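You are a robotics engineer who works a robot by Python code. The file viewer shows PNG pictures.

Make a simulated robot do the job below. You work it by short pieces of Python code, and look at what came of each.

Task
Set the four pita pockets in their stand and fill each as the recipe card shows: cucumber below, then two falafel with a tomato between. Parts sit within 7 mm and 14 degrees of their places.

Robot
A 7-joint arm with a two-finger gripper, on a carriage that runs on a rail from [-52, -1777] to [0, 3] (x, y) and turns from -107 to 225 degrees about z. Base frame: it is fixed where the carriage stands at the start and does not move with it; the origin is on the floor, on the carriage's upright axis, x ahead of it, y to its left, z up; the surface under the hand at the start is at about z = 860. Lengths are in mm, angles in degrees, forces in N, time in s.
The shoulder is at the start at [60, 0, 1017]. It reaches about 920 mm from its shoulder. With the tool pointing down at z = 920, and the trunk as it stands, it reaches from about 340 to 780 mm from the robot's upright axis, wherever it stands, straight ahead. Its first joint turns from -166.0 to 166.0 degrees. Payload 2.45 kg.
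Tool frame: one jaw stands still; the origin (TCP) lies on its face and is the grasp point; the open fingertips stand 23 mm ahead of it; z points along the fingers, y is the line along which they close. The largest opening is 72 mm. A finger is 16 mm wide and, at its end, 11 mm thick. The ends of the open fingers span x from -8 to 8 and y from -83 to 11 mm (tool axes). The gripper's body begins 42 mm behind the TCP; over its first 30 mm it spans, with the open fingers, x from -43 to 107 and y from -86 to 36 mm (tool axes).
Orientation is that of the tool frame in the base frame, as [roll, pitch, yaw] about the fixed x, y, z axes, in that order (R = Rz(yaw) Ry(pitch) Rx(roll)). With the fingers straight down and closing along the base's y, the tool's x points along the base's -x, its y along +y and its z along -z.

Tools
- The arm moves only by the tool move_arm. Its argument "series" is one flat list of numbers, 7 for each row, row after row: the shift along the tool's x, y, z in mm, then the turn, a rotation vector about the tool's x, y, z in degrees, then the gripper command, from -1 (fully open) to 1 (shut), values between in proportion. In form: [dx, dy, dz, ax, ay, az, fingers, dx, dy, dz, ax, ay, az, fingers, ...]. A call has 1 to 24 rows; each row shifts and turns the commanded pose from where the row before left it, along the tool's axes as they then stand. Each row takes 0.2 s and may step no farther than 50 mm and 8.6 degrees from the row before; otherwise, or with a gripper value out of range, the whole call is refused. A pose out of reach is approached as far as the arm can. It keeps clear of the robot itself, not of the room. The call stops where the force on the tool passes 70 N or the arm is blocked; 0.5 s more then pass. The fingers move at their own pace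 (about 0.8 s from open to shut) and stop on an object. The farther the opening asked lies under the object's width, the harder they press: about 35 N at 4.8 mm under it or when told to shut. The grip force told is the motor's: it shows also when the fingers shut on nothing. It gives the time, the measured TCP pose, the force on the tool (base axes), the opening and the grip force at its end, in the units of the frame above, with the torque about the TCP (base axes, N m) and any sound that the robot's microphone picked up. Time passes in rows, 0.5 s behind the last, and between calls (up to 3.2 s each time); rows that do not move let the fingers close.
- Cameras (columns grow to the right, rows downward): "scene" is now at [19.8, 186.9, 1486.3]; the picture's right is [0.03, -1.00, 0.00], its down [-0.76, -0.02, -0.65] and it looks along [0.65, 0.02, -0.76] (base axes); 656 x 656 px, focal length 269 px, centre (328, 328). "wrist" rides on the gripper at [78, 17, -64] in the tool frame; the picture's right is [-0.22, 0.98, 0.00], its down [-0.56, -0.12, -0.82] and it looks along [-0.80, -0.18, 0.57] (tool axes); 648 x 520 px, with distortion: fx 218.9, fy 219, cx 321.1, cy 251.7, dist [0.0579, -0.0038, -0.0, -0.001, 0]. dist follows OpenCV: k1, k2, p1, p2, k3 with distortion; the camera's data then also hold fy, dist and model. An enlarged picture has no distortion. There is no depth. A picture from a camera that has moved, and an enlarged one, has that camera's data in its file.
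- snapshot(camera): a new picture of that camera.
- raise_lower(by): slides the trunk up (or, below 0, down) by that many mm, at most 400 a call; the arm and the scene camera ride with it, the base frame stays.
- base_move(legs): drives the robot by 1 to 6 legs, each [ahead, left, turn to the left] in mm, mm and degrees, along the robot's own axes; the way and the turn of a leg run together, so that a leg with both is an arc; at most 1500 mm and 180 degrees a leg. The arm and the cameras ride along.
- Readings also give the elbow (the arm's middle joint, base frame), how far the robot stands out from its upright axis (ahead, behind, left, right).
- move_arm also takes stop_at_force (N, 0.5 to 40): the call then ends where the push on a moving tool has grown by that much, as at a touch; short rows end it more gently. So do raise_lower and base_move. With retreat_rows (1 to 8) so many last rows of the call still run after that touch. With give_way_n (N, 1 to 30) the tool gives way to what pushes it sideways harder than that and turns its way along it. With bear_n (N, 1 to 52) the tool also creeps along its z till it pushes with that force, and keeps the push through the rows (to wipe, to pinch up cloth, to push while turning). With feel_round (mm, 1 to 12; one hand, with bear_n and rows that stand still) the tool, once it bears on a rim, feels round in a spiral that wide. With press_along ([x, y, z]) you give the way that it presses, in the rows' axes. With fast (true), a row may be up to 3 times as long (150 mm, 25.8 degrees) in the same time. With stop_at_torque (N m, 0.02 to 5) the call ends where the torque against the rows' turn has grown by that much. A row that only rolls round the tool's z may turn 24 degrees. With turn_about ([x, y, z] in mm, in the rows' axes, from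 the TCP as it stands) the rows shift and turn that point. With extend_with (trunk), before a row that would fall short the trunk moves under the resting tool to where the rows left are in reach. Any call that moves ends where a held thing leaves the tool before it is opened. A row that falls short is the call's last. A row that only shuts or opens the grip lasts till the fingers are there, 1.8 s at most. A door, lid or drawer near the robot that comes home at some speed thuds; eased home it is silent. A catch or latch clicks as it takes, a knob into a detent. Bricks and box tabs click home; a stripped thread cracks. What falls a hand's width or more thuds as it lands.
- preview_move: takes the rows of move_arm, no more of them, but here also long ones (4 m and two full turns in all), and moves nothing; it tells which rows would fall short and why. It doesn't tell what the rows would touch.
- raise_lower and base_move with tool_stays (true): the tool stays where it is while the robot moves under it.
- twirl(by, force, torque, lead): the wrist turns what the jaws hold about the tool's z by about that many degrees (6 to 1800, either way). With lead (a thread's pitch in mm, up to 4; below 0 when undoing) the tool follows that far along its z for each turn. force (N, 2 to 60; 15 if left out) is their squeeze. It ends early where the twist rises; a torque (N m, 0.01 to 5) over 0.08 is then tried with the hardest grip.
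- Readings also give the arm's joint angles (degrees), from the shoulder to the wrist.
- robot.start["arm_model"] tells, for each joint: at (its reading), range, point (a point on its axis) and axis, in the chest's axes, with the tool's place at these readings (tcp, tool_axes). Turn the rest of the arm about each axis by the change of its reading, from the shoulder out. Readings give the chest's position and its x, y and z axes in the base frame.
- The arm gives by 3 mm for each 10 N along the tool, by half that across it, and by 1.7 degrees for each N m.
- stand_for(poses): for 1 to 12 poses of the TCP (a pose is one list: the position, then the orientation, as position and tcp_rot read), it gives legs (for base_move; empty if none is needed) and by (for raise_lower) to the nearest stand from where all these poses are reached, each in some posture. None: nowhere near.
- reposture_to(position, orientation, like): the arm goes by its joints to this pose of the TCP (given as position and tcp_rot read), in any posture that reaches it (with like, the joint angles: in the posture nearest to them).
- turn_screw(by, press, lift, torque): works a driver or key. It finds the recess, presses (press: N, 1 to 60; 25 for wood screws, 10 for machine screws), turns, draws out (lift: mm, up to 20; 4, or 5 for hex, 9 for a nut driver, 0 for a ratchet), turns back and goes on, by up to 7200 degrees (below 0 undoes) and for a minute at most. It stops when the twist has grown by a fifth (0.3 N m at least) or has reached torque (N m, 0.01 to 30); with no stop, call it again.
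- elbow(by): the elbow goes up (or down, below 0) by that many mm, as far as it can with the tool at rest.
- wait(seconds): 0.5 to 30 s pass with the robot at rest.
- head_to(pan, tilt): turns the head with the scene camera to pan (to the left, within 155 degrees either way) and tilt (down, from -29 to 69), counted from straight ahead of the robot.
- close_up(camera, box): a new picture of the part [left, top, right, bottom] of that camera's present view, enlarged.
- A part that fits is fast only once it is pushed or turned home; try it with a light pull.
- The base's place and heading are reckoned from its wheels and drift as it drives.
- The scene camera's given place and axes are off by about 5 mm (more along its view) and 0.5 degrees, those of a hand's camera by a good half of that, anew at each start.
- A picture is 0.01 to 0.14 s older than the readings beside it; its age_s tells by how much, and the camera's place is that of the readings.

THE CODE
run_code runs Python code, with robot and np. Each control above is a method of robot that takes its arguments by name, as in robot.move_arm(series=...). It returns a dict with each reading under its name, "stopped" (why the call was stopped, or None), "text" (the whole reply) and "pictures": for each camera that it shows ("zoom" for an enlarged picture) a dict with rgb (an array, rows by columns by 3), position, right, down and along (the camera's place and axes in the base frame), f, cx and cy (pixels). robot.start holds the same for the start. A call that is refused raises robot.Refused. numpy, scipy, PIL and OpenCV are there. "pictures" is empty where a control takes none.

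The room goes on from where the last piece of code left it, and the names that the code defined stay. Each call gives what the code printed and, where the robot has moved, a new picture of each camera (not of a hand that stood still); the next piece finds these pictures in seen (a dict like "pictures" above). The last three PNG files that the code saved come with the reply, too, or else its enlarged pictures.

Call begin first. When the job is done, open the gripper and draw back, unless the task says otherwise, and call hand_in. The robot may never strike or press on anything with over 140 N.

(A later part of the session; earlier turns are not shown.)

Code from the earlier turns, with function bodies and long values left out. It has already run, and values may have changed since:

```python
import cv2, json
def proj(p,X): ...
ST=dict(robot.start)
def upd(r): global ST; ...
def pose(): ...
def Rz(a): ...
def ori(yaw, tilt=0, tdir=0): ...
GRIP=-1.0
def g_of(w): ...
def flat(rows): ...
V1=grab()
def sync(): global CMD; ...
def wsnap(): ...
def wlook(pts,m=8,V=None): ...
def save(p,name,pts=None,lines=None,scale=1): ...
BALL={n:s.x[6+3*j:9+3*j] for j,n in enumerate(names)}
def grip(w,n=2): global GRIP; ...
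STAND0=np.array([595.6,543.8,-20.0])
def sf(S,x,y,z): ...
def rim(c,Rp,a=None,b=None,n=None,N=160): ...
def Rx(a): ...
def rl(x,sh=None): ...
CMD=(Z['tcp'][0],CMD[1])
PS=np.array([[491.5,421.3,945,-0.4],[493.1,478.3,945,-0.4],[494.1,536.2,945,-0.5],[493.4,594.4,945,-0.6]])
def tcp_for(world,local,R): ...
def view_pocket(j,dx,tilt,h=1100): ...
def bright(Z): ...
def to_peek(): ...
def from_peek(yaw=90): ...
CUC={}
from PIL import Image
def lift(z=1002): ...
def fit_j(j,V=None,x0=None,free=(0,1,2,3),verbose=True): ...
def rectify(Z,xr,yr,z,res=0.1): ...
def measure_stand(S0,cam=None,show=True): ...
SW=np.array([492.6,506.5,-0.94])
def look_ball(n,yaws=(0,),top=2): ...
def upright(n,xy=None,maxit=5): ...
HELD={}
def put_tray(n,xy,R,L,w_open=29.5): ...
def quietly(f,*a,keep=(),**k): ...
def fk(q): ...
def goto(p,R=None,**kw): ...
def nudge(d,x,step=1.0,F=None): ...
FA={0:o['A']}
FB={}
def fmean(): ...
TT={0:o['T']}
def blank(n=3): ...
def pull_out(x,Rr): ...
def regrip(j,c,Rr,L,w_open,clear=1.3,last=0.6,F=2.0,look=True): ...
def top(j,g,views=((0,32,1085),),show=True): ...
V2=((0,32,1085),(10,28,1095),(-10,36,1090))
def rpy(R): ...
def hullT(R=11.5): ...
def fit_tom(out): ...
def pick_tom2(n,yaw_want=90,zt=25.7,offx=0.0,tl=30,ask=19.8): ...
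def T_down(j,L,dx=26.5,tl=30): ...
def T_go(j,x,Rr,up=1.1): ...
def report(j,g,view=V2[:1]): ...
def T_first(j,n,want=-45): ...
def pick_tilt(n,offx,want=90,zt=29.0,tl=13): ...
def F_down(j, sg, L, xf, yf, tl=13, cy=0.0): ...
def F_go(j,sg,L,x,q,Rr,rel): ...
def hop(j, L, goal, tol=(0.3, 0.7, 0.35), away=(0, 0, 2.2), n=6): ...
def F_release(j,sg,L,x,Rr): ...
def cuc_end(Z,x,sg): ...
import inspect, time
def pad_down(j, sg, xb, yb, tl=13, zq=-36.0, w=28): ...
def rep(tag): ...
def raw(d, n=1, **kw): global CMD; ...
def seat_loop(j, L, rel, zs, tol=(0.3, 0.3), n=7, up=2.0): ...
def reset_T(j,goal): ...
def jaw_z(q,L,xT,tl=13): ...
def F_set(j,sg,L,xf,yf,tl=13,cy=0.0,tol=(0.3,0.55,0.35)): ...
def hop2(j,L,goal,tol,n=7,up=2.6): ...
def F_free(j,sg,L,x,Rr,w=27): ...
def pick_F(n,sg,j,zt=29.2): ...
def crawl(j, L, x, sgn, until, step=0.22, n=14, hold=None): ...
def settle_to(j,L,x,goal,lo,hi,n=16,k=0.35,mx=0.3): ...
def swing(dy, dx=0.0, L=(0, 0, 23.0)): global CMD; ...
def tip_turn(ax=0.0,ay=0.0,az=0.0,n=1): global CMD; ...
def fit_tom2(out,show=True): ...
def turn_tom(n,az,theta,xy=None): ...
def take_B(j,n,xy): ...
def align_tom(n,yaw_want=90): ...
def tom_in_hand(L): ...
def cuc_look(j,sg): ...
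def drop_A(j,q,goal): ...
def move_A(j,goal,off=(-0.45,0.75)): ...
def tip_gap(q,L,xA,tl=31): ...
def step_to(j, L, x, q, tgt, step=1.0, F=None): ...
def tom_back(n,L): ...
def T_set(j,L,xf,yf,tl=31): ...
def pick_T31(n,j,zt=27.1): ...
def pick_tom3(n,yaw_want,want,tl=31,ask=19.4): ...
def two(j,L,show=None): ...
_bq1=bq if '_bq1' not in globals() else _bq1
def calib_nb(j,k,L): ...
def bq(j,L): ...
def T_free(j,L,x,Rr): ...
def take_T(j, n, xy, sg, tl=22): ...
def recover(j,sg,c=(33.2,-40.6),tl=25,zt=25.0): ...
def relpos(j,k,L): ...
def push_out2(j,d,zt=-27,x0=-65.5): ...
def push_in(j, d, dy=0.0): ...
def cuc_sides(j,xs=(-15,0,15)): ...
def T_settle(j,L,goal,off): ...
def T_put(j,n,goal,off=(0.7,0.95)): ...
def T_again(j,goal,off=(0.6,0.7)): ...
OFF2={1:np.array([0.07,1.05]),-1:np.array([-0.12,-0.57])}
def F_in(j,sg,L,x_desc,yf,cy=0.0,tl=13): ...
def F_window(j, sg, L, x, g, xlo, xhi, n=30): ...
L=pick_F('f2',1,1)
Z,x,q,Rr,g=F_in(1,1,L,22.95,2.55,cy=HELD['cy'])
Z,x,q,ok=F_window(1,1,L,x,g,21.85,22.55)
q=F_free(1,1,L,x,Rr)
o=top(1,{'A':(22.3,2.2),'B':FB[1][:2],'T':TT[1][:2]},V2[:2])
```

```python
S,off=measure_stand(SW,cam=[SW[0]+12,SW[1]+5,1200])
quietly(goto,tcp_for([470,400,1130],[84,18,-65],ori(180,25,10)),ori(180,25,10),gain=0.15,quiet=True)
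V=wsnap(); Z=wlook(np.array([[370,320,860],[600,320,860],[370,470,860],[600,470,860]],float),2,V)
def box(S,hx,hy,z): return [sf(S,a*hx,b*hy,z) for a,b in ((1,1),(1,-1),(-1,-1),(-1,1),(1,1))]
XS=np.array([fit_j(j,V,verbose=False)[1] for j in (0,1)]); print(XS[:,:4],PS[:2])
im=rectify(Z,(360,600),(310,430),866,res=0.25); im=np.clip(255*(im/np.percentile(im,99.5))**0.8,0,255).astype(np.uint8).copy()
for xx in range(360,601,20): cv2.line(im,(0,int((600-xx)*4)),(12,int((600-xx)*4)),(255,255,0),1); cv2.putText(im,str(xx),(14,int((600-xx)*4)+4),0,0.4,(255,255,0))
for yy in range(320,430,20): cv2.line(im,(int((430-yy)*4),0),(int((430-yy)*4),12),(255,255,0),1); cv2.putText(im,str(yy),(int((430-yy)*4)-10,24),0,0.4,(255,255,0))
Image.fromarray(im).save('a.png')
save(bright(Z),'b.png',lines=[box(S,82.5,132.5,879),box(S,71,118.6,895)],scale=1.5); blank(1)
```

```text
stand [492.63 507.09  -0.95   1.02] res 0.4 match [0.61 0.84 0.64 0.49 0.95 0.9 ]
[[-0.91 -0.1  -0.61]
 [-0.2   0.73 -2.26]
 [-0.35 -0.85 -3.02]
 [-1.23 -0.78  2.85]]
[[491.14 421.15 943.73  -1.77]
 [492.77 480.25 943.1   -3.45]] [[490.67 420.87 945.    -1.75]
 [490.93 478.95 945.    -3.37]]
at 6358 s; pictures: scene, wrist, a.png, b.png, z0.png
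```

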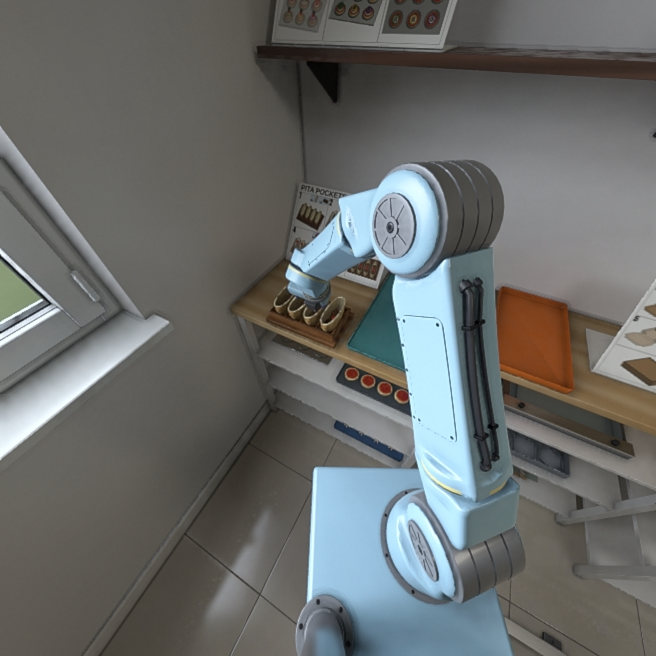

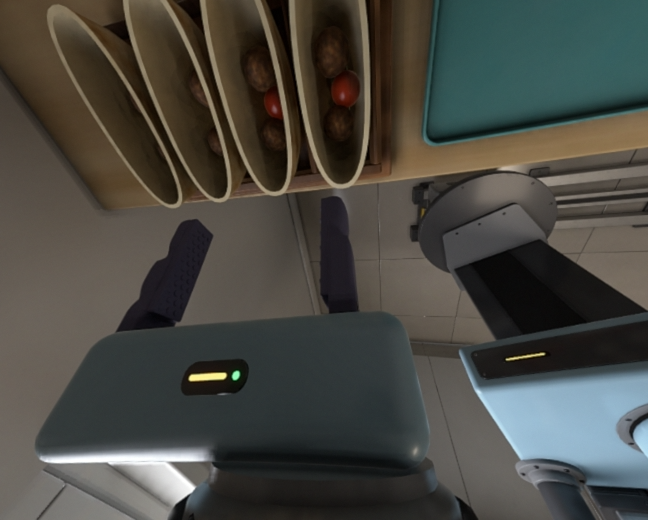

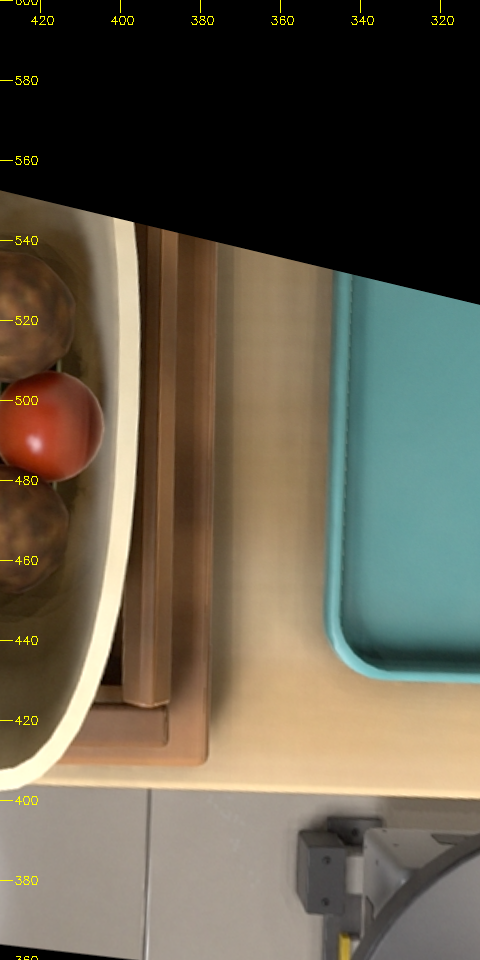

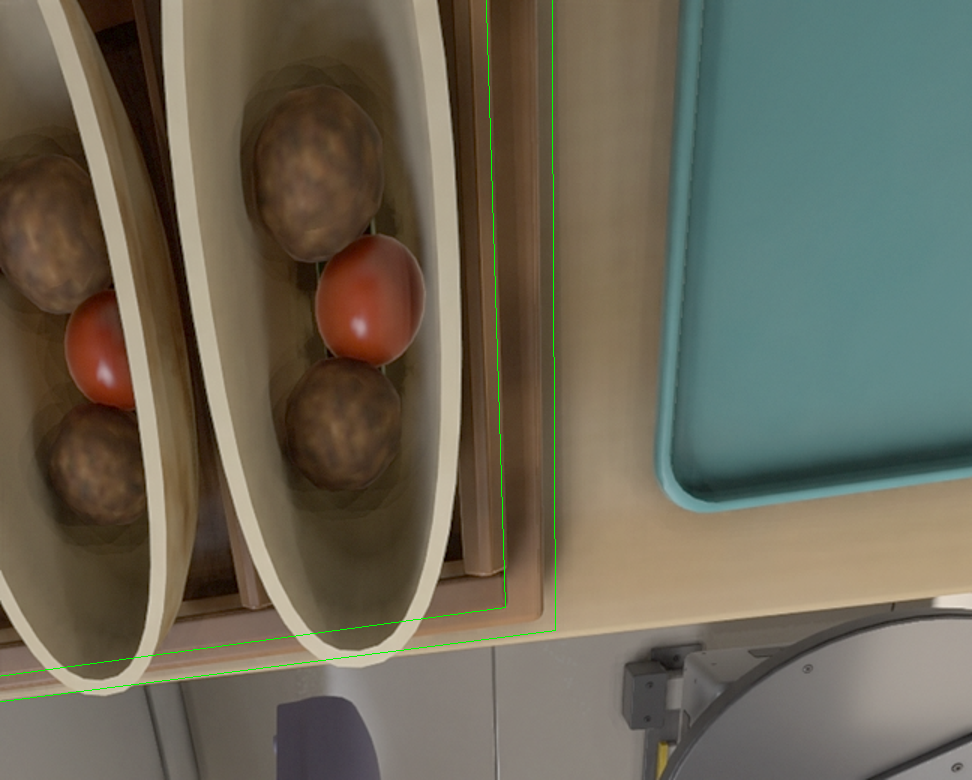

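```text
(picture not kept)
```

```python
def reach(ball,Rr,L):
    t=tcp_for(ball,L,Rr); w=t-Rr[:,2]*181.6; _,_,pts=fk(ST['joint angles']); d=np.linalg.norm(w-pts[1])
    c=(407.6**2+326.3**2-d*d)/(2*407.6*326.3); return round(d,1),(round(180-np.degrees(np.arccos(c))+12.1,1) if c>-1 else None)
Lf=np.array([2.6,-11.8,29.2])
for j in (1,2,3):
    for D in ((0,0),(-30,-26),(-40,-26),(-50,-26)):
        b=np.r_[PS[j,:2]+D+Rz(PS[j,3])[:2,:2]@[23,2.5],910]
        print(j,D,reach(b,ori(-90+PS[j,3])@Rx(13),Lf),reach(b+[0,0,62],ori(-90+PS[j,3])@Rx(13),Lf),'lean 3:',reach(b,Rx(3)@ori(-90+PS[j,3])@Rx(13),Lf))
```

```text
1 (0, 0) (np.float64(685.8), np.float64(54.1)) (np.float64(691.4), np.float64(51.6)) lean 3: (np.float64(678.9), np.float64(57.0))
1 (-30, -26) (np.float64(646.2), np.float64(69.1)) (np.float64(652.1), np.float64(67.1)) lean 3: (np.float64(639.3), np.float64(71.3))
1 (-40, -26) (np.float64(638.6), np.float64(71.5)) (np.float64(644.6), np.float64(69.6)) lean 3: (np.float64(631.6), np.float64(73.7))
1 (-50, -26) (np.float64(631.2), np.float64(73.9)) (np.float64(637.2), np.float64(72.0)) lean 3: (np.float64(624.1), np.float64(76.0))
2 (0, 0) (np.float64(725.8), np.float64(29.2)) (np.float64(731.1), np.float64(22.2)) lean 3: (np.float64(718.5), np.float64(35.8))
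2 (-30, -26) (np.float64(686.2), np.float64(53.9)) (np.float64(691.8), np.float64(51.4)) lean 3: (np.float64(678.9), np.float64(57.1))
2 (-40, -26) (np.float64(679.1), np.float64(57.0)) (np.float64(684.7), np.float64(54.6)) lean 3: (np.float64(671.6), np.float64(60.0))
2 (-50, -26) (np.float64(672.0), np.float64(59.8)) (np.float64(677.7), np.float64(57.5)) lean 3: (np.float64(664.5), np.float64(62.7))
3 (0, 0) (np.float64(772.9), None) (np.float64(777.9), None) lean 3: (np.float64(765.1), None)
3 (-30, -26) (np.float64(733.5), np.float64(15.8)) (np.float64(738.7), None) lean 3: (np.float64(725.7), np.float64(29.4))
3 (-40, -26) (np.float64(726.8), np.float64(28.1)) (np.float64(732.1), np.float64(20.2)) lean 3: (np.float64(718.9), np.float64(35.4))
3 (-50, -26) (np.float64(720.2), np.float64(34.4)) (np.float64(725.5), np.float64(29.5)) lean 3: (np.float64(712.3), np.float64(40.2))
at 6358 s; pictures: none, as the robot has not moved
```

```python
quietly(from_peek,90); quietly(goto,[500,340,1010],ori(90),gain=0.15,quiet=True); quietly(goto,[500,335,945],ori(90),g=g_of(72),step=15,gain=0.15,quiet=True)
V=wsnap(); Z0,x0,_=_bq1(0,[0,0,0]); Sx=np.r_[x0[:2]-Rz(x0[3]+0.61)[:2,:2]@[-0.9,-85.6],x0[3]+0.61]; dz=x0[2]-945; print(Sx,dz)
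Z=wlook(np.array([sf(Sx,a,-118.6,z) for a in (-90,90) for z in (858,915)]),2,V)
xs=np.arange(-95,95,0.2); zs=np.arange(920,852,-0.2); X_,Z_=np.meshgrid(xs,zs); P=np.r_[Sx[:2],dz]+np.stack([X_.ravel(),np.full(X_.size,-118.6),Z_.ravel()],1)@Rz(Sx[2]).T
uv=proj(Z,P).astype(np.float32); im=cv2.remap(Z['rgb'].astype(np.float32),uv[:,0].reshape(X_.shape),uv[:,1].reshape(X_.shape),cv2.INTER_LINEAR); im=np.clip(255*(im/np.percentile(im,97))**0.7,0,255).astype(np.uint8).copy()
for xx in range(-90,91,10): cv2.line(im,(int((xx+95)*5),0),(int((xx+95)*5),10),(255,255,0),1); cv2.putText(im,str(xx),(int((xx+95)*5)-10,22),0,0.35,(255,255,0))
for zz in range(860,915,5): cv2.line(im,(0,int((920-zz)*5)),(10,int((920-zz)*5)),(255,255,0),1); cv2.putText(im,str(zz),(12,int((920-zz)*5)+4),0,0.35,(255,255,0))
Image.fromarray(im).save('a.png'); blank(2)
```

```text
[492.77 508.52  -1.77] -0.31025160129127016
at 6363 s; pictures: scene, wrist, a.png, z0.png, z1.png
```

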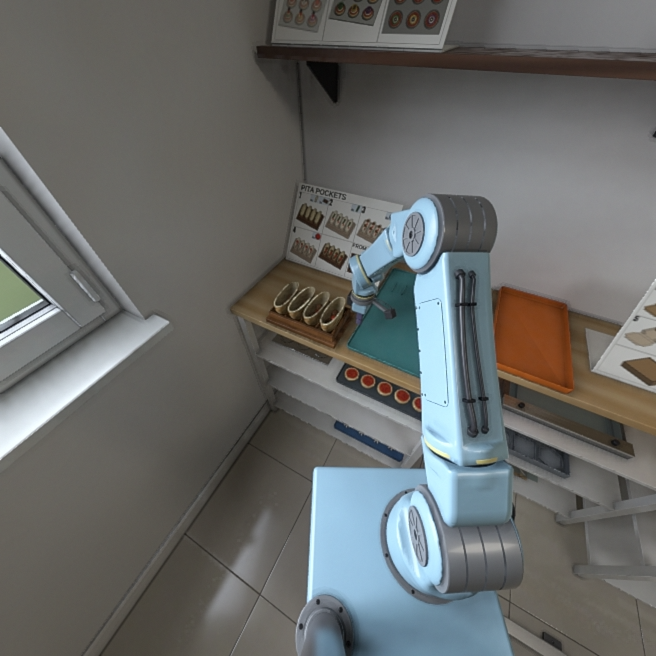

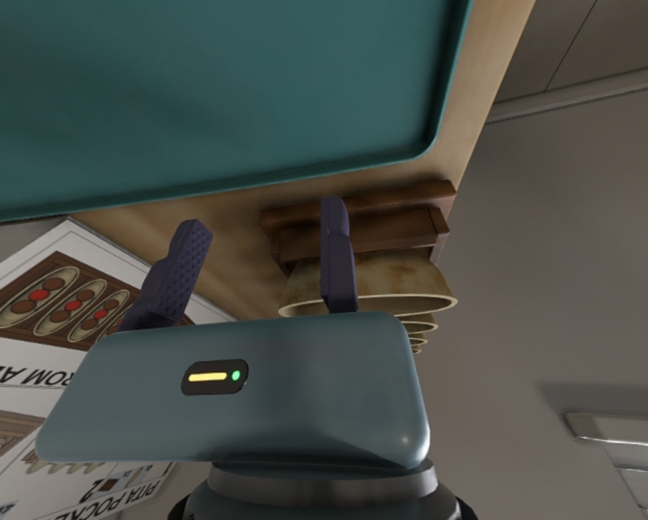

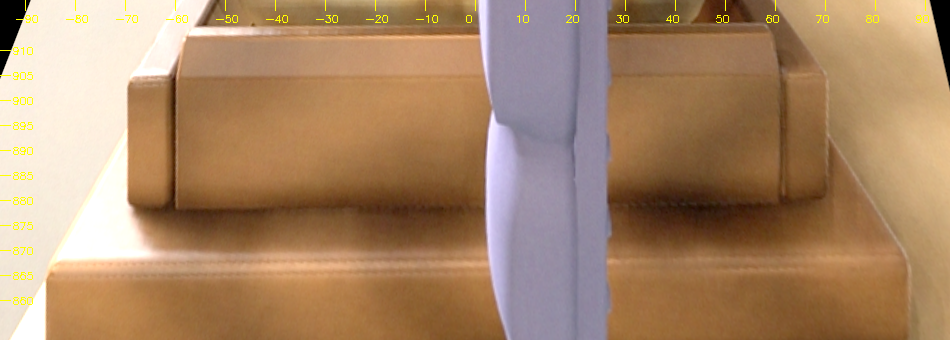

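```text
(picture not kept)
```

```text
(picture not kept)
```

```python
SW=np.array([492.6,507.0,-0.95])
quietly(goto,[500,335,1010],ori(90),step=20,gain=0.15,quiet=True); quietly(goto,[520,400,1015],ori(20),gain=0.15,quiet=True)
Rs=ori(SW[2]); t=sf(SW,85,1,1005); quietly(goto,t,Rs,g=g_of(46),gain=0.15,quiet=True)
t[2]=978; quietly(goto,t,Rs,step=10,gain=0.15,quiet=True)
for j in (1,2):
    Z,x,q=_bq1(j,[0,0,0]); print(j,'TCP from the rim',q,x[:4],Z['tcp'][0],ST['joint angles'])
save(bright(Z),'a.png',lines=rl(x)); blank(2)
```

```text
!! weak (130, 0.07566726227439163)
1 TCP from the rim [85.86 32.82 33.87] [490.36 479.14 944.01  -3.57] [578.1  506.55 977.88] [-21.8, 67.2, -14.4, 38.4, -12.8, 90.0, 12.1]
!! weak (116, 0.04514529537225653)
2 TCP from the rim [ 89.29 -22.48  32.56] [490.73 535.61 945.32  -4.27] [578.1  506.55 977.88] [-21.8, 67.2, -14.4, 38.4, -12.8, 90.0, 12.1]
at 6369 s; pictures: scene, wrist, a.png, z0.png, z1.png
```

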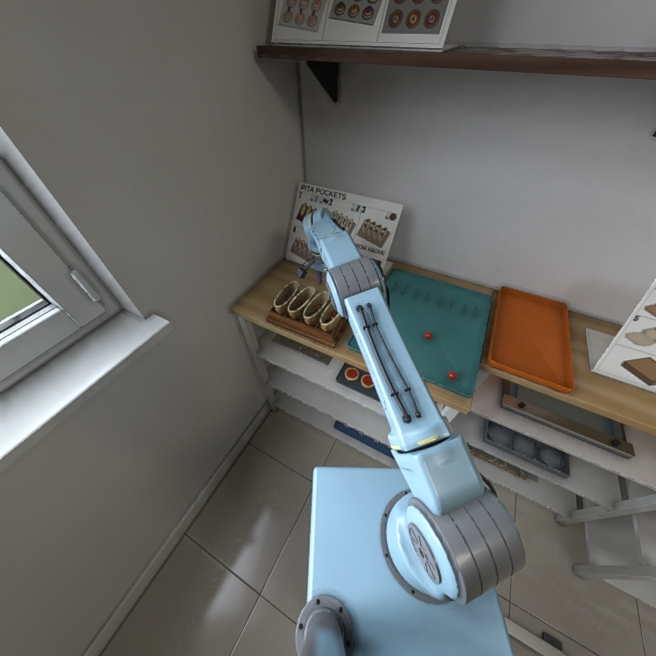

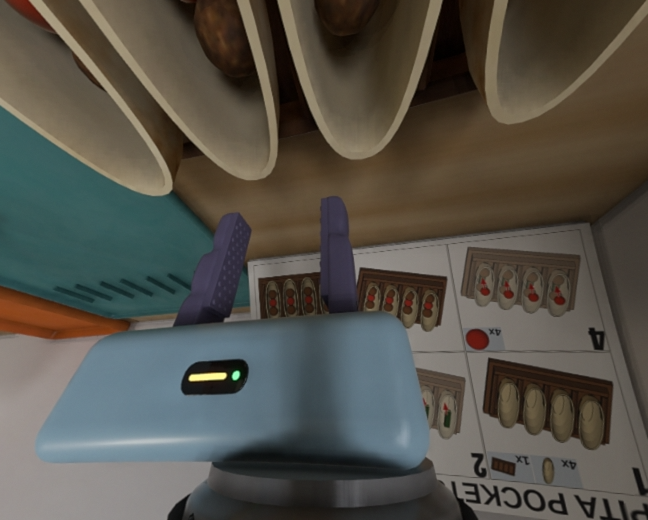

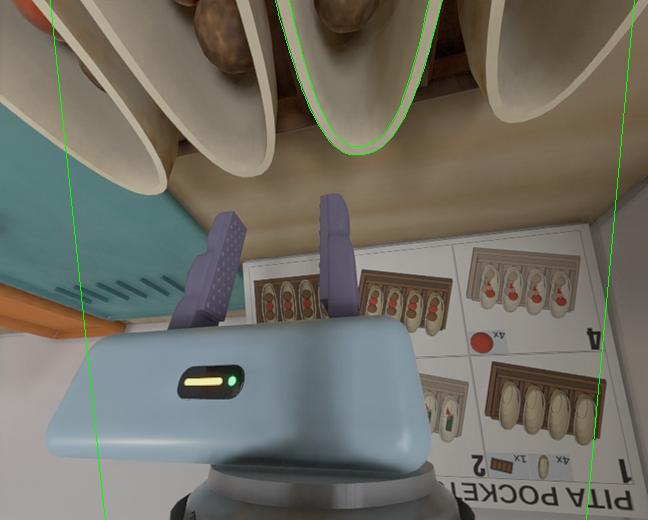

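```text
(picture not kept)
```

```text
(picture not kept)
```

```python
xs_=np.r_[0,0,0,SW[2]]
r=nudge([-2,-2,-30],xs_,step=5,F=2.5); assert not r['stopped']
r=nudge([0,0,-31],xs_,step=3,F=2.5); assert not r['stopped']
f0=fmean(); print(ST['position'],f0,ST['joint angles'])
def slide(d,step=0.5,F=10):
    # slow straight push by d (base axes); gives the mean force at its end
    global CMD
    d=np.array(d,float); n=int(np.ceil(np.linalg.norm(d)/step)); assert n<=24
    p,R=CMD; v=R.T@d/n; r=upd(robot.move_arm(series=flat([list(v)+[0,0,0,GRIP]]*n),stop_at_force=F))
    CMD=(p+d,R) if not r['stopped'] else pose(); assert not r['stopped'],r['text']
    return r
ex=Rz(SW[2])[:,0]
for k in range(8):
    slide(-ex*1.5,step=0.4); f=fmean()-f0; print(k,ST['position'],f)
    if f[0]>2: break
blank()
```

```text
[576.7, 505.4, 916.8] [-0.3  0.8  0.6] [-21.8, 70.3, -13.3, 42.3, -9.6, 81.0, 15.1]
0 [574.9, 505.5, 917.1] [ 0.3 -0.1 -1.3]
1 [572.1, 506.5, 916.2] [ 0.2 -1.8 -0.3]
2 [571.0, 504.6, 917.0] [ 0.3 -0.1 -0.1]
3 [570.0, 505.5, 917.1] [-0.4 -0.5 -1. ]
4 [567.6, 505.7, 916.0] [ 3.9 -0.7 -0.3]
at 6384 s; pictures: scene, wrist, z0.png, z1.png, z2.png
```

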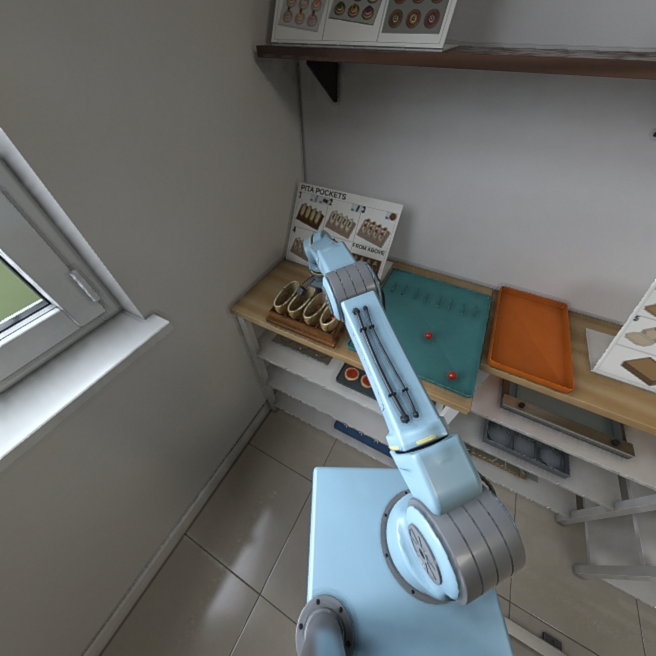

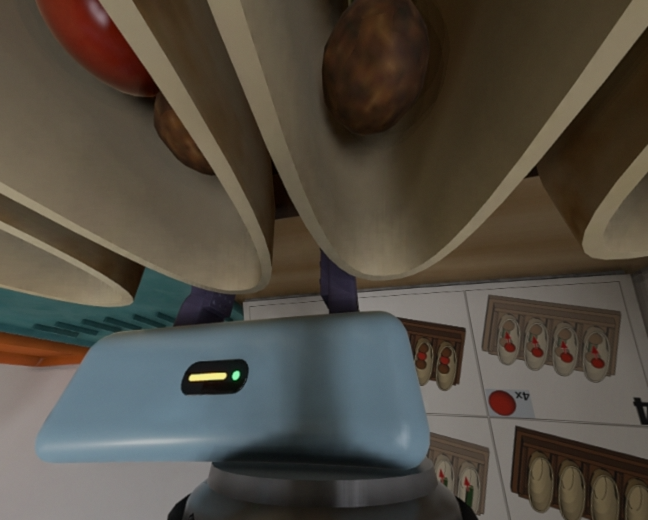

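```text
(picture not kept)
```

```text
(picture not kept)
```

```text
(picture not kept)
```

```python
V0=wsnap()['rgb'].copy(); P0=np.array(ST['position'])
r=slide(-ex*10,step=0.45); print(ST['position'],fmean()-f0,ST['moment'])
V1=wsnap()['rgb']; Image.fromarray(np.concatenate([V0[:320],V1[:320]],0)).save('a.png'); blank(2)
```

```text
Traceback (most recent call last):
  File "code355", line 3, in <module>
    r=slide(-ex*10,step=0.45); print(ST['position'],fmean()-f0,ST['moment'])
  File "code354", line 11, in slide
    CMD=(p+d,R) if not r['stopped'] else pose(); assert not r['stopped'],r['text']
                                                        ^^^^^^^^^^^^^^^^
AssertionError: time: 6388.6
position: [563.6, 503.6, 917.9]
tcp_rot: [-179.9, 0.0, 179.0]
wrist_force: [0.6, 0.3, 0.0]
moment: [-0.02, -0.01, -0.04]
width: 45.6
grasp_force: 0.0
joint angles: [-23.0, 67.7, -13.0, 48.1, -8.5, 77.1, 16.6]
elbow: [325.0, 309.4, 1200.9]
joints allow a turn about the tool's z of: [180.0, -210.0]
trunk travel left (down, up): [-565.0, 25.0]
robot x, y, heading: [1.9, -0.7, 24.8]
stands out: [773.0, 1002.0, 295.0, 1830.0]
chest position: [0.6, -0.1, 1081.1]
chest axes: [[0.906, 0.4233, 0.0], [-0.4233, 0.906, 0.0], [0.0, 0.0, 1.0]]
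head pan, tilt: [1.6, 49.4]
stopped in row 22: the force on the tool changed by as much as was asked; the commanded pose now lies on the row's line, as far along as the tool got
at 6389 s; pictures: scene, wrist
```

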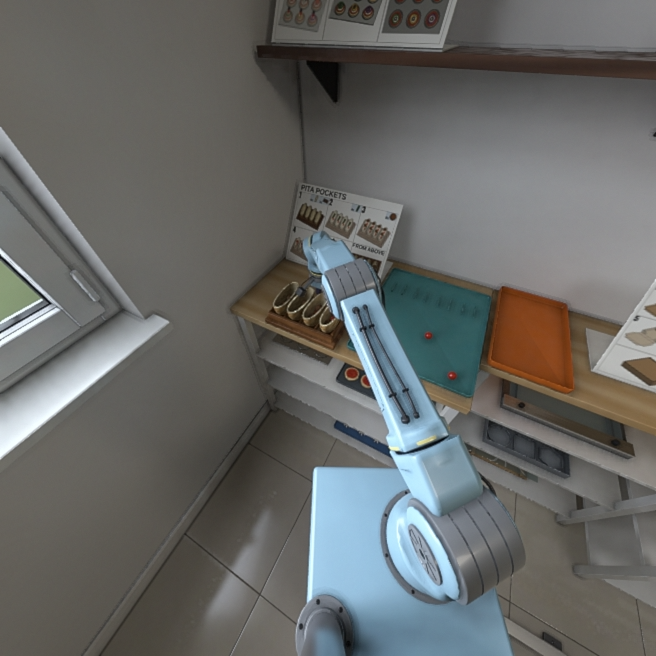

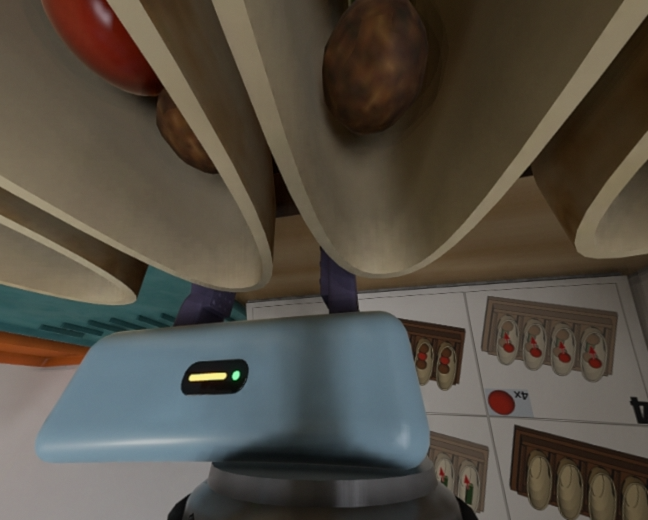

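```python
for k in range(6):
    r=slide(-ex*2,step=0.4,F=16); print(k,ST['position'],np.array(r['wrist_force'])-f0,fmean()-f0,ST['moment'])
V1=wsnap()['rgb']; Image.fromarray(np.concatenate([V0[:320],V1[:320]],0)).save('a.png'); blank(2)
```

```text
0 [562.1, 504.5, 916.2] [ 5.5  0.6 -2.1] [ 6.4  0.4 -1. ] [0.04, -0.08, -0.02]
1 [563.3, 504.6, 917.4] [ 8.2 -1.   0.6] [ 7.2 -1.2  0.4] [0.01, -0.08, -0.01]
2 [560.2, 503.0, 916.5] [ 5.8 -1.1  0.5] [6.9 0.1 0.5] [-0.01, -0.04, -0.02]
3 [557.4, 503.2, 917.0] [ 6.8 -0.6  0.6] [ 7.4 -1.2  0.9] [-0.03, -0.09, -0.03]
4 [555.5, 504.2, 916.7] [ 7.9 -0.4  1.9] [ 7.6 -0.9  1. ] [0.05, -0.09, -0.02]
5 [554.7, 503.9, 917.4] [ 8.7 -3.   0.1] [ 8.7 -2.1  1.1] [0.01, -0.07, 0.01]
at 6402 s; pictures: scene, wrist, a.png, z0.png, z1.png
```

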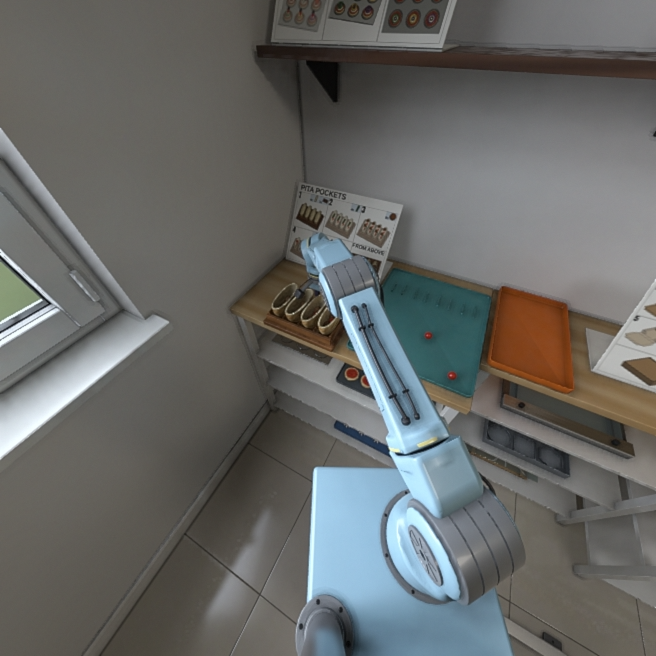

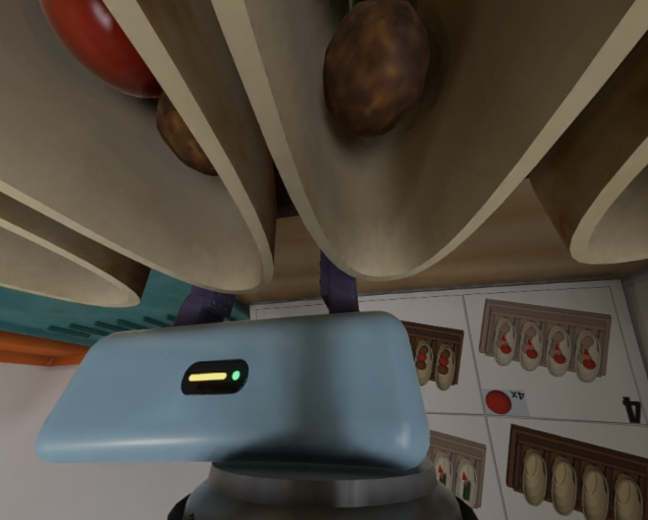

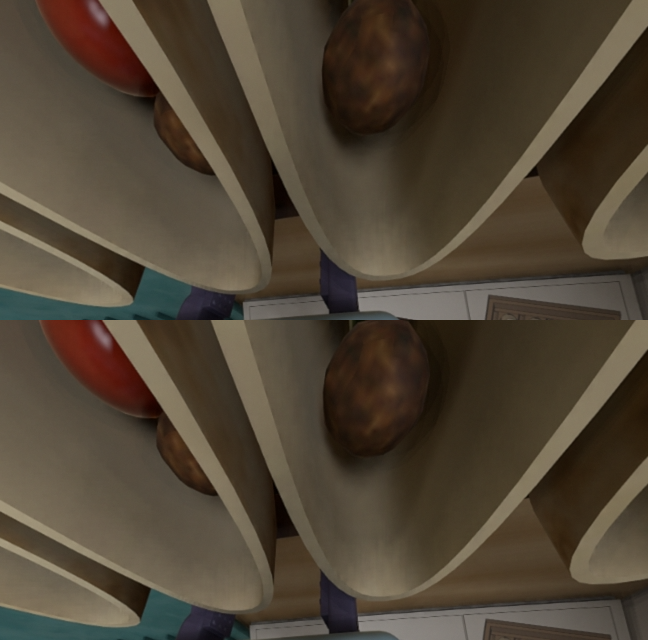

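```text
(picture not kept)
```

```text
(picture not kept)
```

```python
for k in range(4):
    r=slide(-ex*8,step=0.45,F=16); print(k,ST['position'],fmean()-f0,ST['moment'])
V1=wsnap()['rgb']; Image.fromarray(np.concatenate([V0[:320],V1[:320]],0)).save('b.png')
slide(ex*5,step=0.5,F=16); dP=np.array(ST['position'])-ex*3.7-np.array([568.5,505.5,917]); print('moved about',dP)
nudge([0,0,30],xs_,step=4); nudge([0,0,60],xs_,step=12)
def move_model(D,da=0.0):
    global SW
    for j in range(4): PS[j,:2]=SW[:2]+D+Rz(da)[:2,:2]@(PS[j,:2]-SW[:2]); PS[j,3]+=da
    SW=SW+np.r_[D,da]
move_model(dP[:2],-0.7); quietly(to_peek)
R_=ori(180,25,10); quietly(goto,tcp_for([SW[0]+12,SW[1]+5,1200],[84,18,-65],R_),R_,gain=0.15,g=g_of(72),quiet=True)
V=wsnap(); Z=wlook(np.concatenate([rim(PS[j,:3],Rz(PS[j,3])) for j in range(4)]),10,V); save(bright(Z),'a.png',lines=sum([rl(np.r_[PS[j],0,0]) for j in range(4)],[]),scale=1.3); blank(1)
```

```text
0 [546.6, 503.6, 916.6] [ 6.7 -1.1  1.6] [-0.01, -0.09, -0.02]
1 [540.5, 504.7, 916.7] [ 7.4 -1.7  0.7] [0.0, -0.03, 0.0]
2 [532.0, 503.5, 919.0] [ 6.8 -1.6  1.2] [-0.04, -0.14, 0.01]
3 [525.0, 504.4, 918.0] [ 5.2 -0.8  0.9] [-0.02, -0.1, -0.05]
moved about [-45.5   -1.04   0.7 ]
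at 6433 s; pictures: scene, wrist, b.png, a.png, z0.png
```

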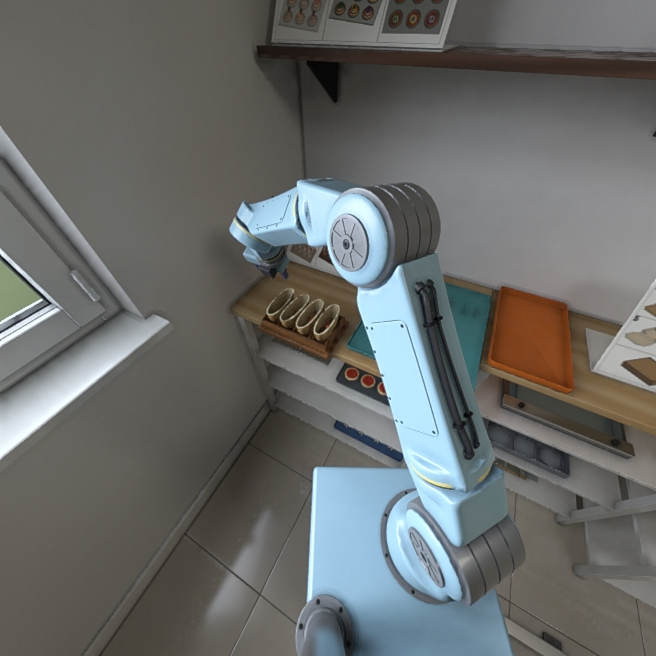

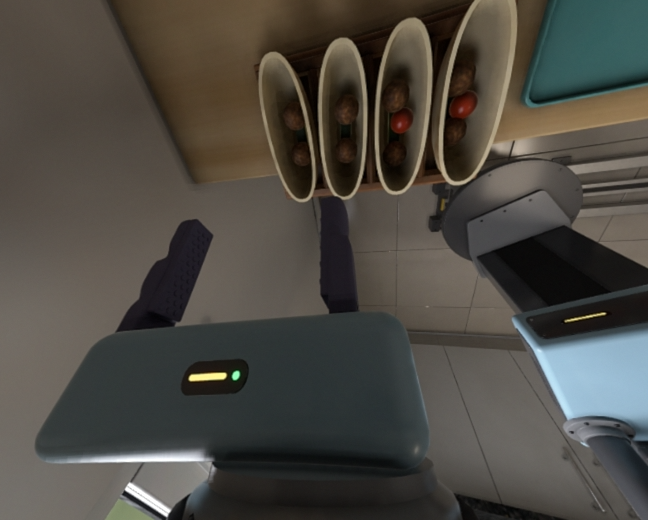

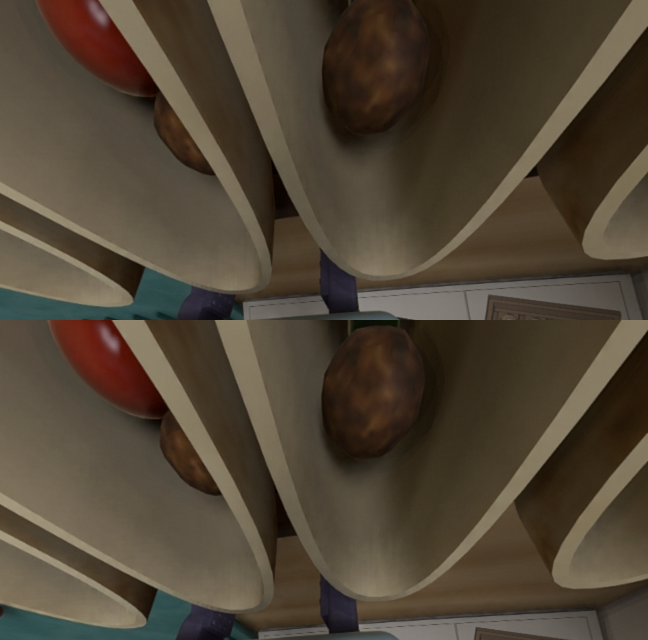

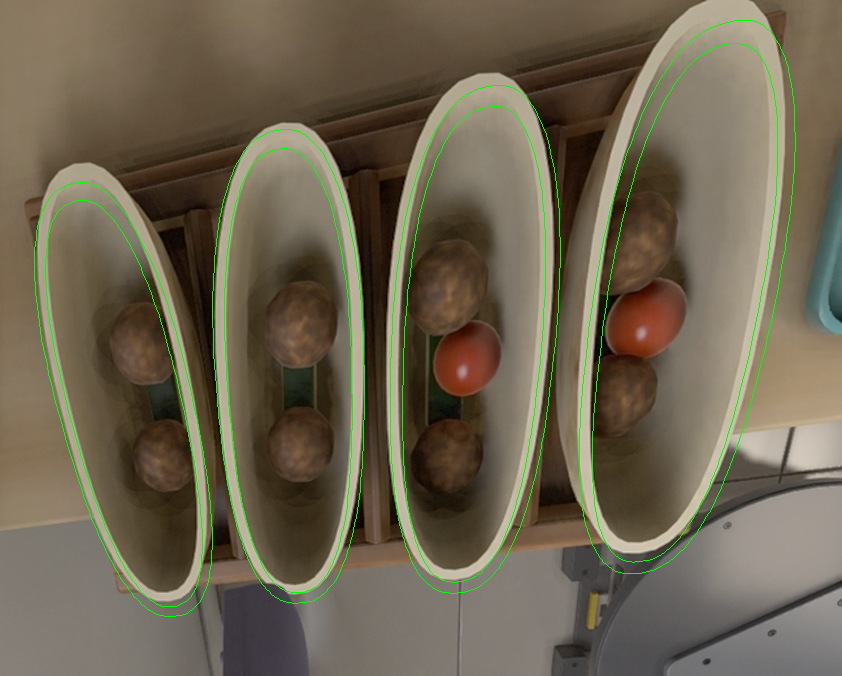

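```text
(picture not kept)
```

```python
def refit_all(V,d0=(0,0)):
    for j in range(4):
        Z=wlook(rim(PS[j,:3]+[d0[0],d0[1],0],Rz(PS[j,3])),12,V); res=[]
        for dx in (-3,0,3):
            for dy in (-2,0,2):
                x=_rimfit([Z],PS[j]+[d0[0]+dx,d0[1]+dy,0,0],free=(0,1,2,3),rng=(3,2,1.2,0.8,0.8),verbose=False); res.append((NFIT[0]/(NFIT[1]+0.2),x,NFIT))
        res.sort(key=lambda r:-r[0]); x=res[0][1]; print(j,x[:4],res[0][2]); PS[j,:2]=x[:2]; PS[j,3]=x[3]
refit_all(V,(3,0)); SW[0]+=3
S,off=measure_stand(SW,cam=[SW[0]+12,SW[1]+5,1200]); SW=S.copy()
for j in (0,1): top(j,{'A':FA[j][:2],'B':FB[j][:2],'T':TT[j][:2]},V2[:1])
for j in (2,3): top(j,{'A':FA[j][:2],'B':FB[j][:2]},V2[:1])
blank(2)
```

```text
0 [450.39 420.7  941.73  -0.99] (275, 0.07150721721944919)
1 [449.23 478.9  941.45  -3.52] (308, 0.08669477402685907)
2 [451.29 535.14 941.42  -6.13] (298, 0.10236566084964924)
3 [455.55 592.29 940.95  -0.74] (312, 0.075019540878556)
stand [447.96 508.48  -1.72   1.02] res 2.3 match [0.49 0.75 0.72 0.45 0.85 0.85]
[[ 3.51  0.5   0.92]
 [ 0.51  0.65 -1.64]
 [ 0.79 -1.08 -4.26]
 [ 3.14 -1.82  1.13]]
pocket 0 A x 22.21 y 2.72 yaw 0 q 0.87 (sd 0.00)  B x -22.58 y 2.77 yaw -1 q 0.75 (sd 0.00)  T x -0.45 y -5.66 yaw 0 q 0.12 (sd 0.00)
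pocket 1 A x 22.56 y 2.44 yaw 1 q 0.75 (sd 0.00)  B x -22.33 y 1.27 yaw -0 q 0.29 (sd 0.00)  T x -0.00 y -5.74 yaw 0 q 0.18 (sd 0.00)
pocket 2 A x 19.60 y -1.62 yaw 0 q 0.78 (sd 0.00)  B x -20.71 y -0.69 yaw 0 q 0.68 (sd 0.00)
pocket 3 A x 20.28 y -1.32 yaw -0 q 0.64 (sd 0.00)  B x -19.87 y -0.41 yaw 2 q 0.78 (sd 0.00)
at 6437 s; pictures: scene, wrist, top.png, z0.png, z1.png
```

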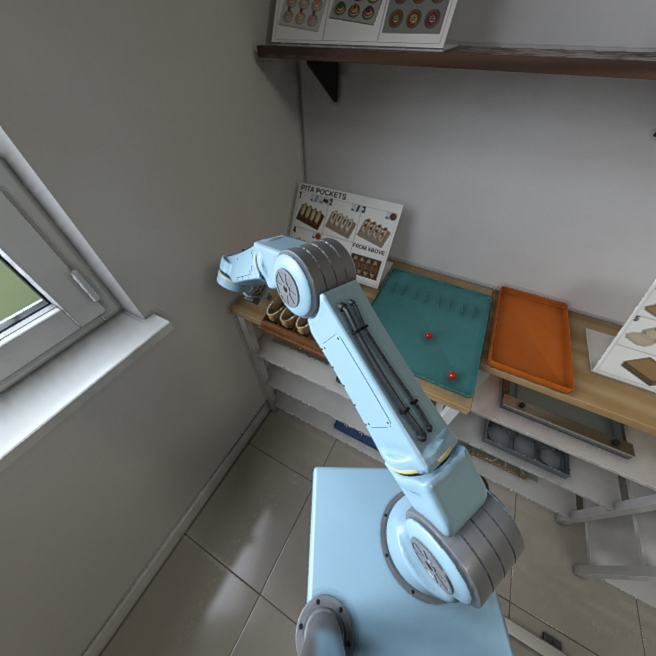

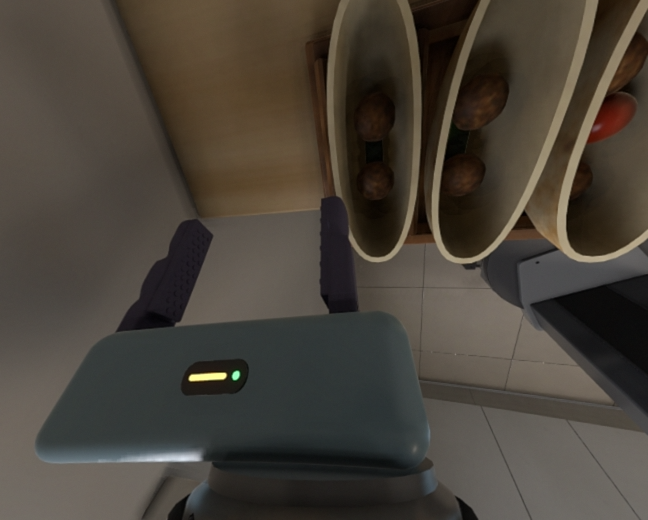

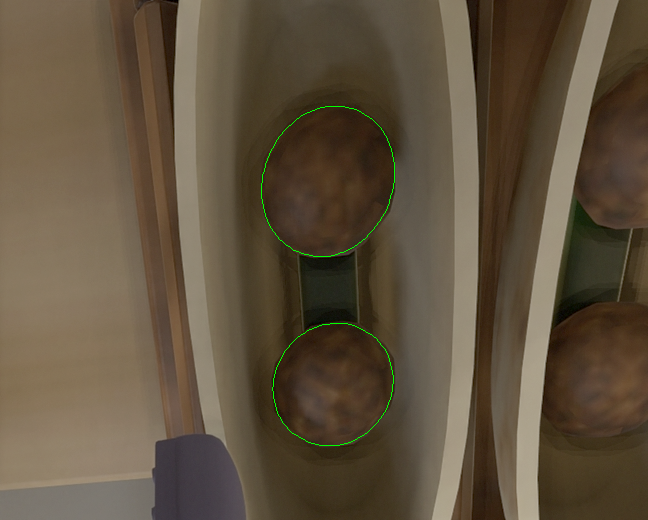

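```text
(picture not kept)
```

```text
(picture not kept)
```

```python
print(STAND0,SW,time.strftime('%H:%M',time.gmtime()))
def to_tray(Rr,y=330):
    quietly(goto,[CMD[0][0],CMD[0][1],1012],Rr,gain=0.15,quiet=True); quietly(goto,[530,y,1012],Rr,gain=0.15,quiet=True)
def take_F(j,sg,n,xy):
    # a falafel that stands beside the tomato, by the shallow inward grip
    F=(FA if sg>0 else FB)[j]; Rr=ori(-90*sg+PS[j,3])@Rx(13.5); L=np.array([sg*F[1],-11.9,28.2]); c=np.r_[F[:2]+OFF2[sg]+[sg*0.15,0],-35.6]
    Z,x,q=quietly(regrip,j,c,Rr,L,27,clear=0.6,last=0.4,F=2.2,keep=('in ',))
    r=grip(21.3); assert r['grasp_force']>5 and r['width']>22.2
    pull_out(x,Rr); to_tray(Rr); yw=-45 if sg>0 else 90
    quietly(put_tray,n,xy,ori(yw)@Rx(13.5),np.array([L[0],-11.9,28.6]),w_open=28)
    vs,Rb=quietly(look_ball,n,(yw,),top=1); print(n,Rb[:,2],BALL[n])
    if Rb[2,2]<0.98: quietly(upright,n,keep=('==',))
FA[1]=np.array([22.56,2.44,1,0.75]); TT[1]=np.array([0.0,-5.74,0,0])
quietly(from_peek,0); take_F(1,1,'f2',(660,230)); blank()
```

```text
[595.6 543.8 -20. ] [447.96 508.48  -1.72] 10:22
in True seen [ 29.31   3.35 -21.38] reckoned [ 27.83   1.33 -19.24] [0.5, 0.6, 1.0]
grip ask 21.3 -> 21.2 gf 0.1 F [-0.2, -0.1, 0.1] None
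Traceback (most recent call last):
  File "code359", line 15, in <module>
    quietly(from_peek,0); take_F(1,1,'f2',(660,230)); blank()
                          ~~~~~~^^^^^^^^^^^^^^^^^^^^
  File "code359", line 9, in take_F
    r=grip(21.3); assert r['grasp_force']>5 and r['width']>22.2
                         ^^^^^^^^^^^^^^^^^^^^^^^^^^^^^^^^^^^^^^
AssertionError
at 6455 s; pictures: scene, wrist, pita.png
```

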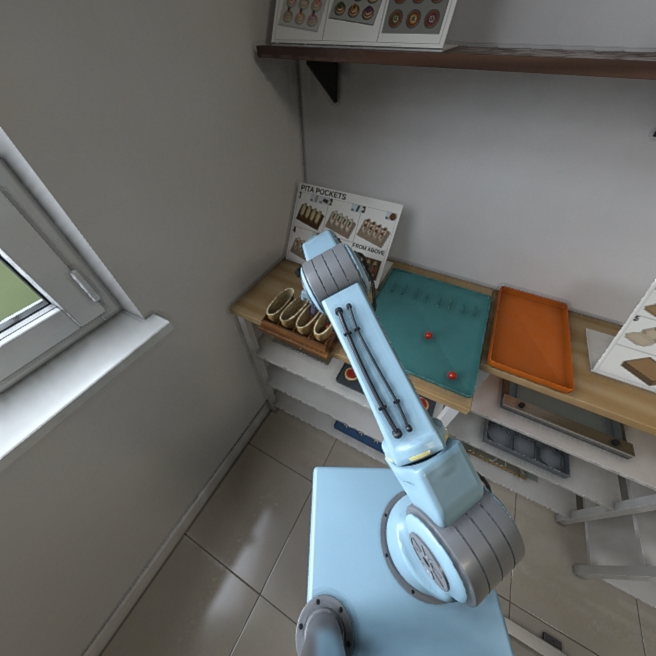

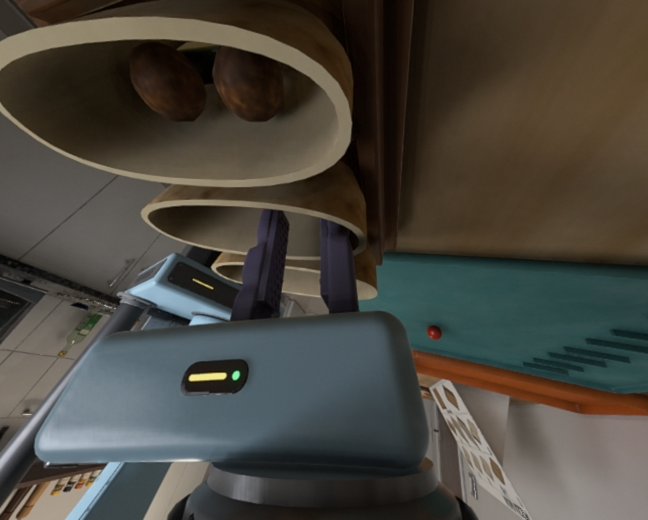

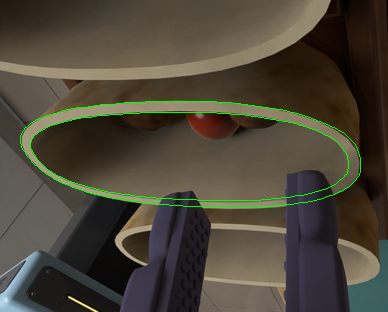

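```python
Z,x,q=bq(1,[2.4,-11.9,28.2]); print(q,x[:4],PS[1],Z['tcp'][0]); save(bright(Z),'a.png',lines=rl(x))
sync(); nudge([-2,0,12],x,step=2); quietly(lift); quietly(to_peek)
o=top(1,{'A':FA[1][:2],'T':TT[1][:2]},V2[:1]); Z,x=view_pocket(1,*V2[0]); blank(1)
```

```text
[ 29.53   3.76 -20.95] [446.18 478.5  943.1   -4.38] [449.39 481.65 945.    -3.15] [493.94 476.6  946.77]
pocket 1 A x 22.55 y 2.47 yaw 1 q 0.76 (sd 0.00)  T x 0.07 y -5.76 yaw 0 q 0.17 (sd 0.00)
rim [448.87 479.96 944.11  -3.18   0.     0.  ] n 246 mad 0.08
at 6468 s; pictures: scene, wrist, a.png, top.png, z0.png
```

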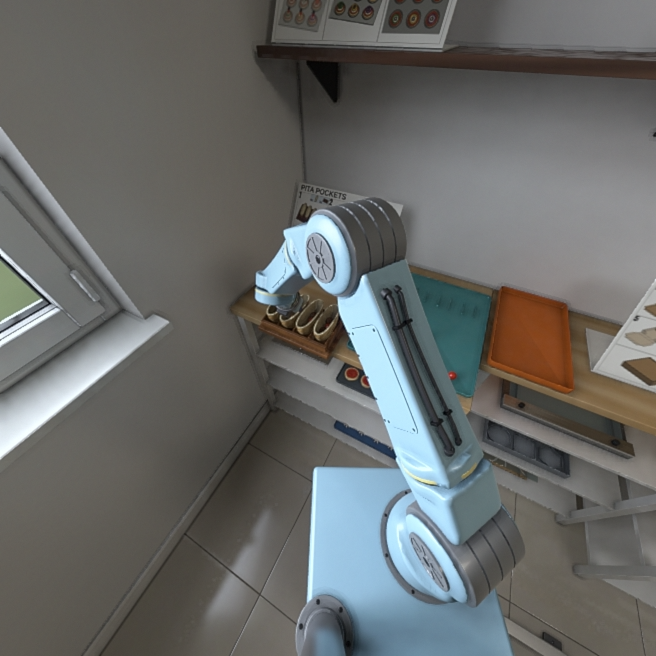

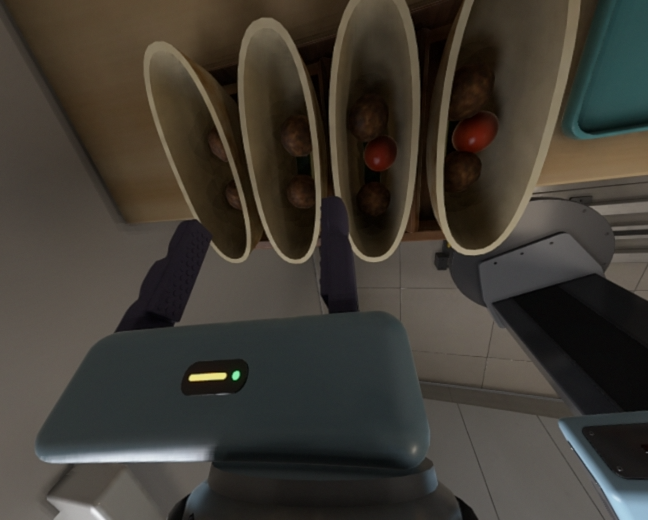

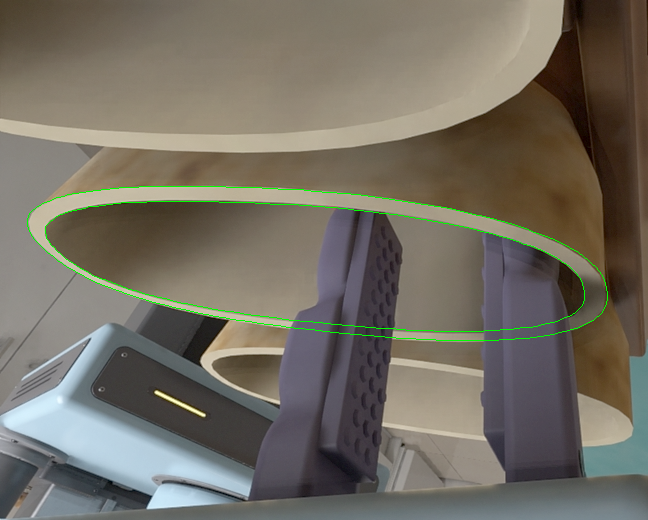

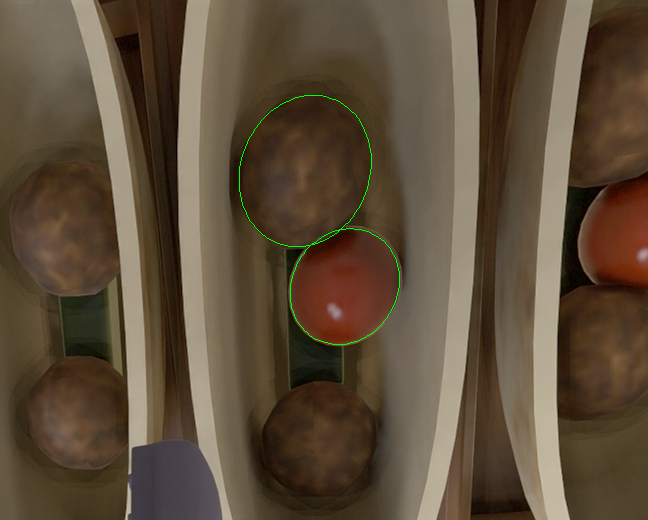

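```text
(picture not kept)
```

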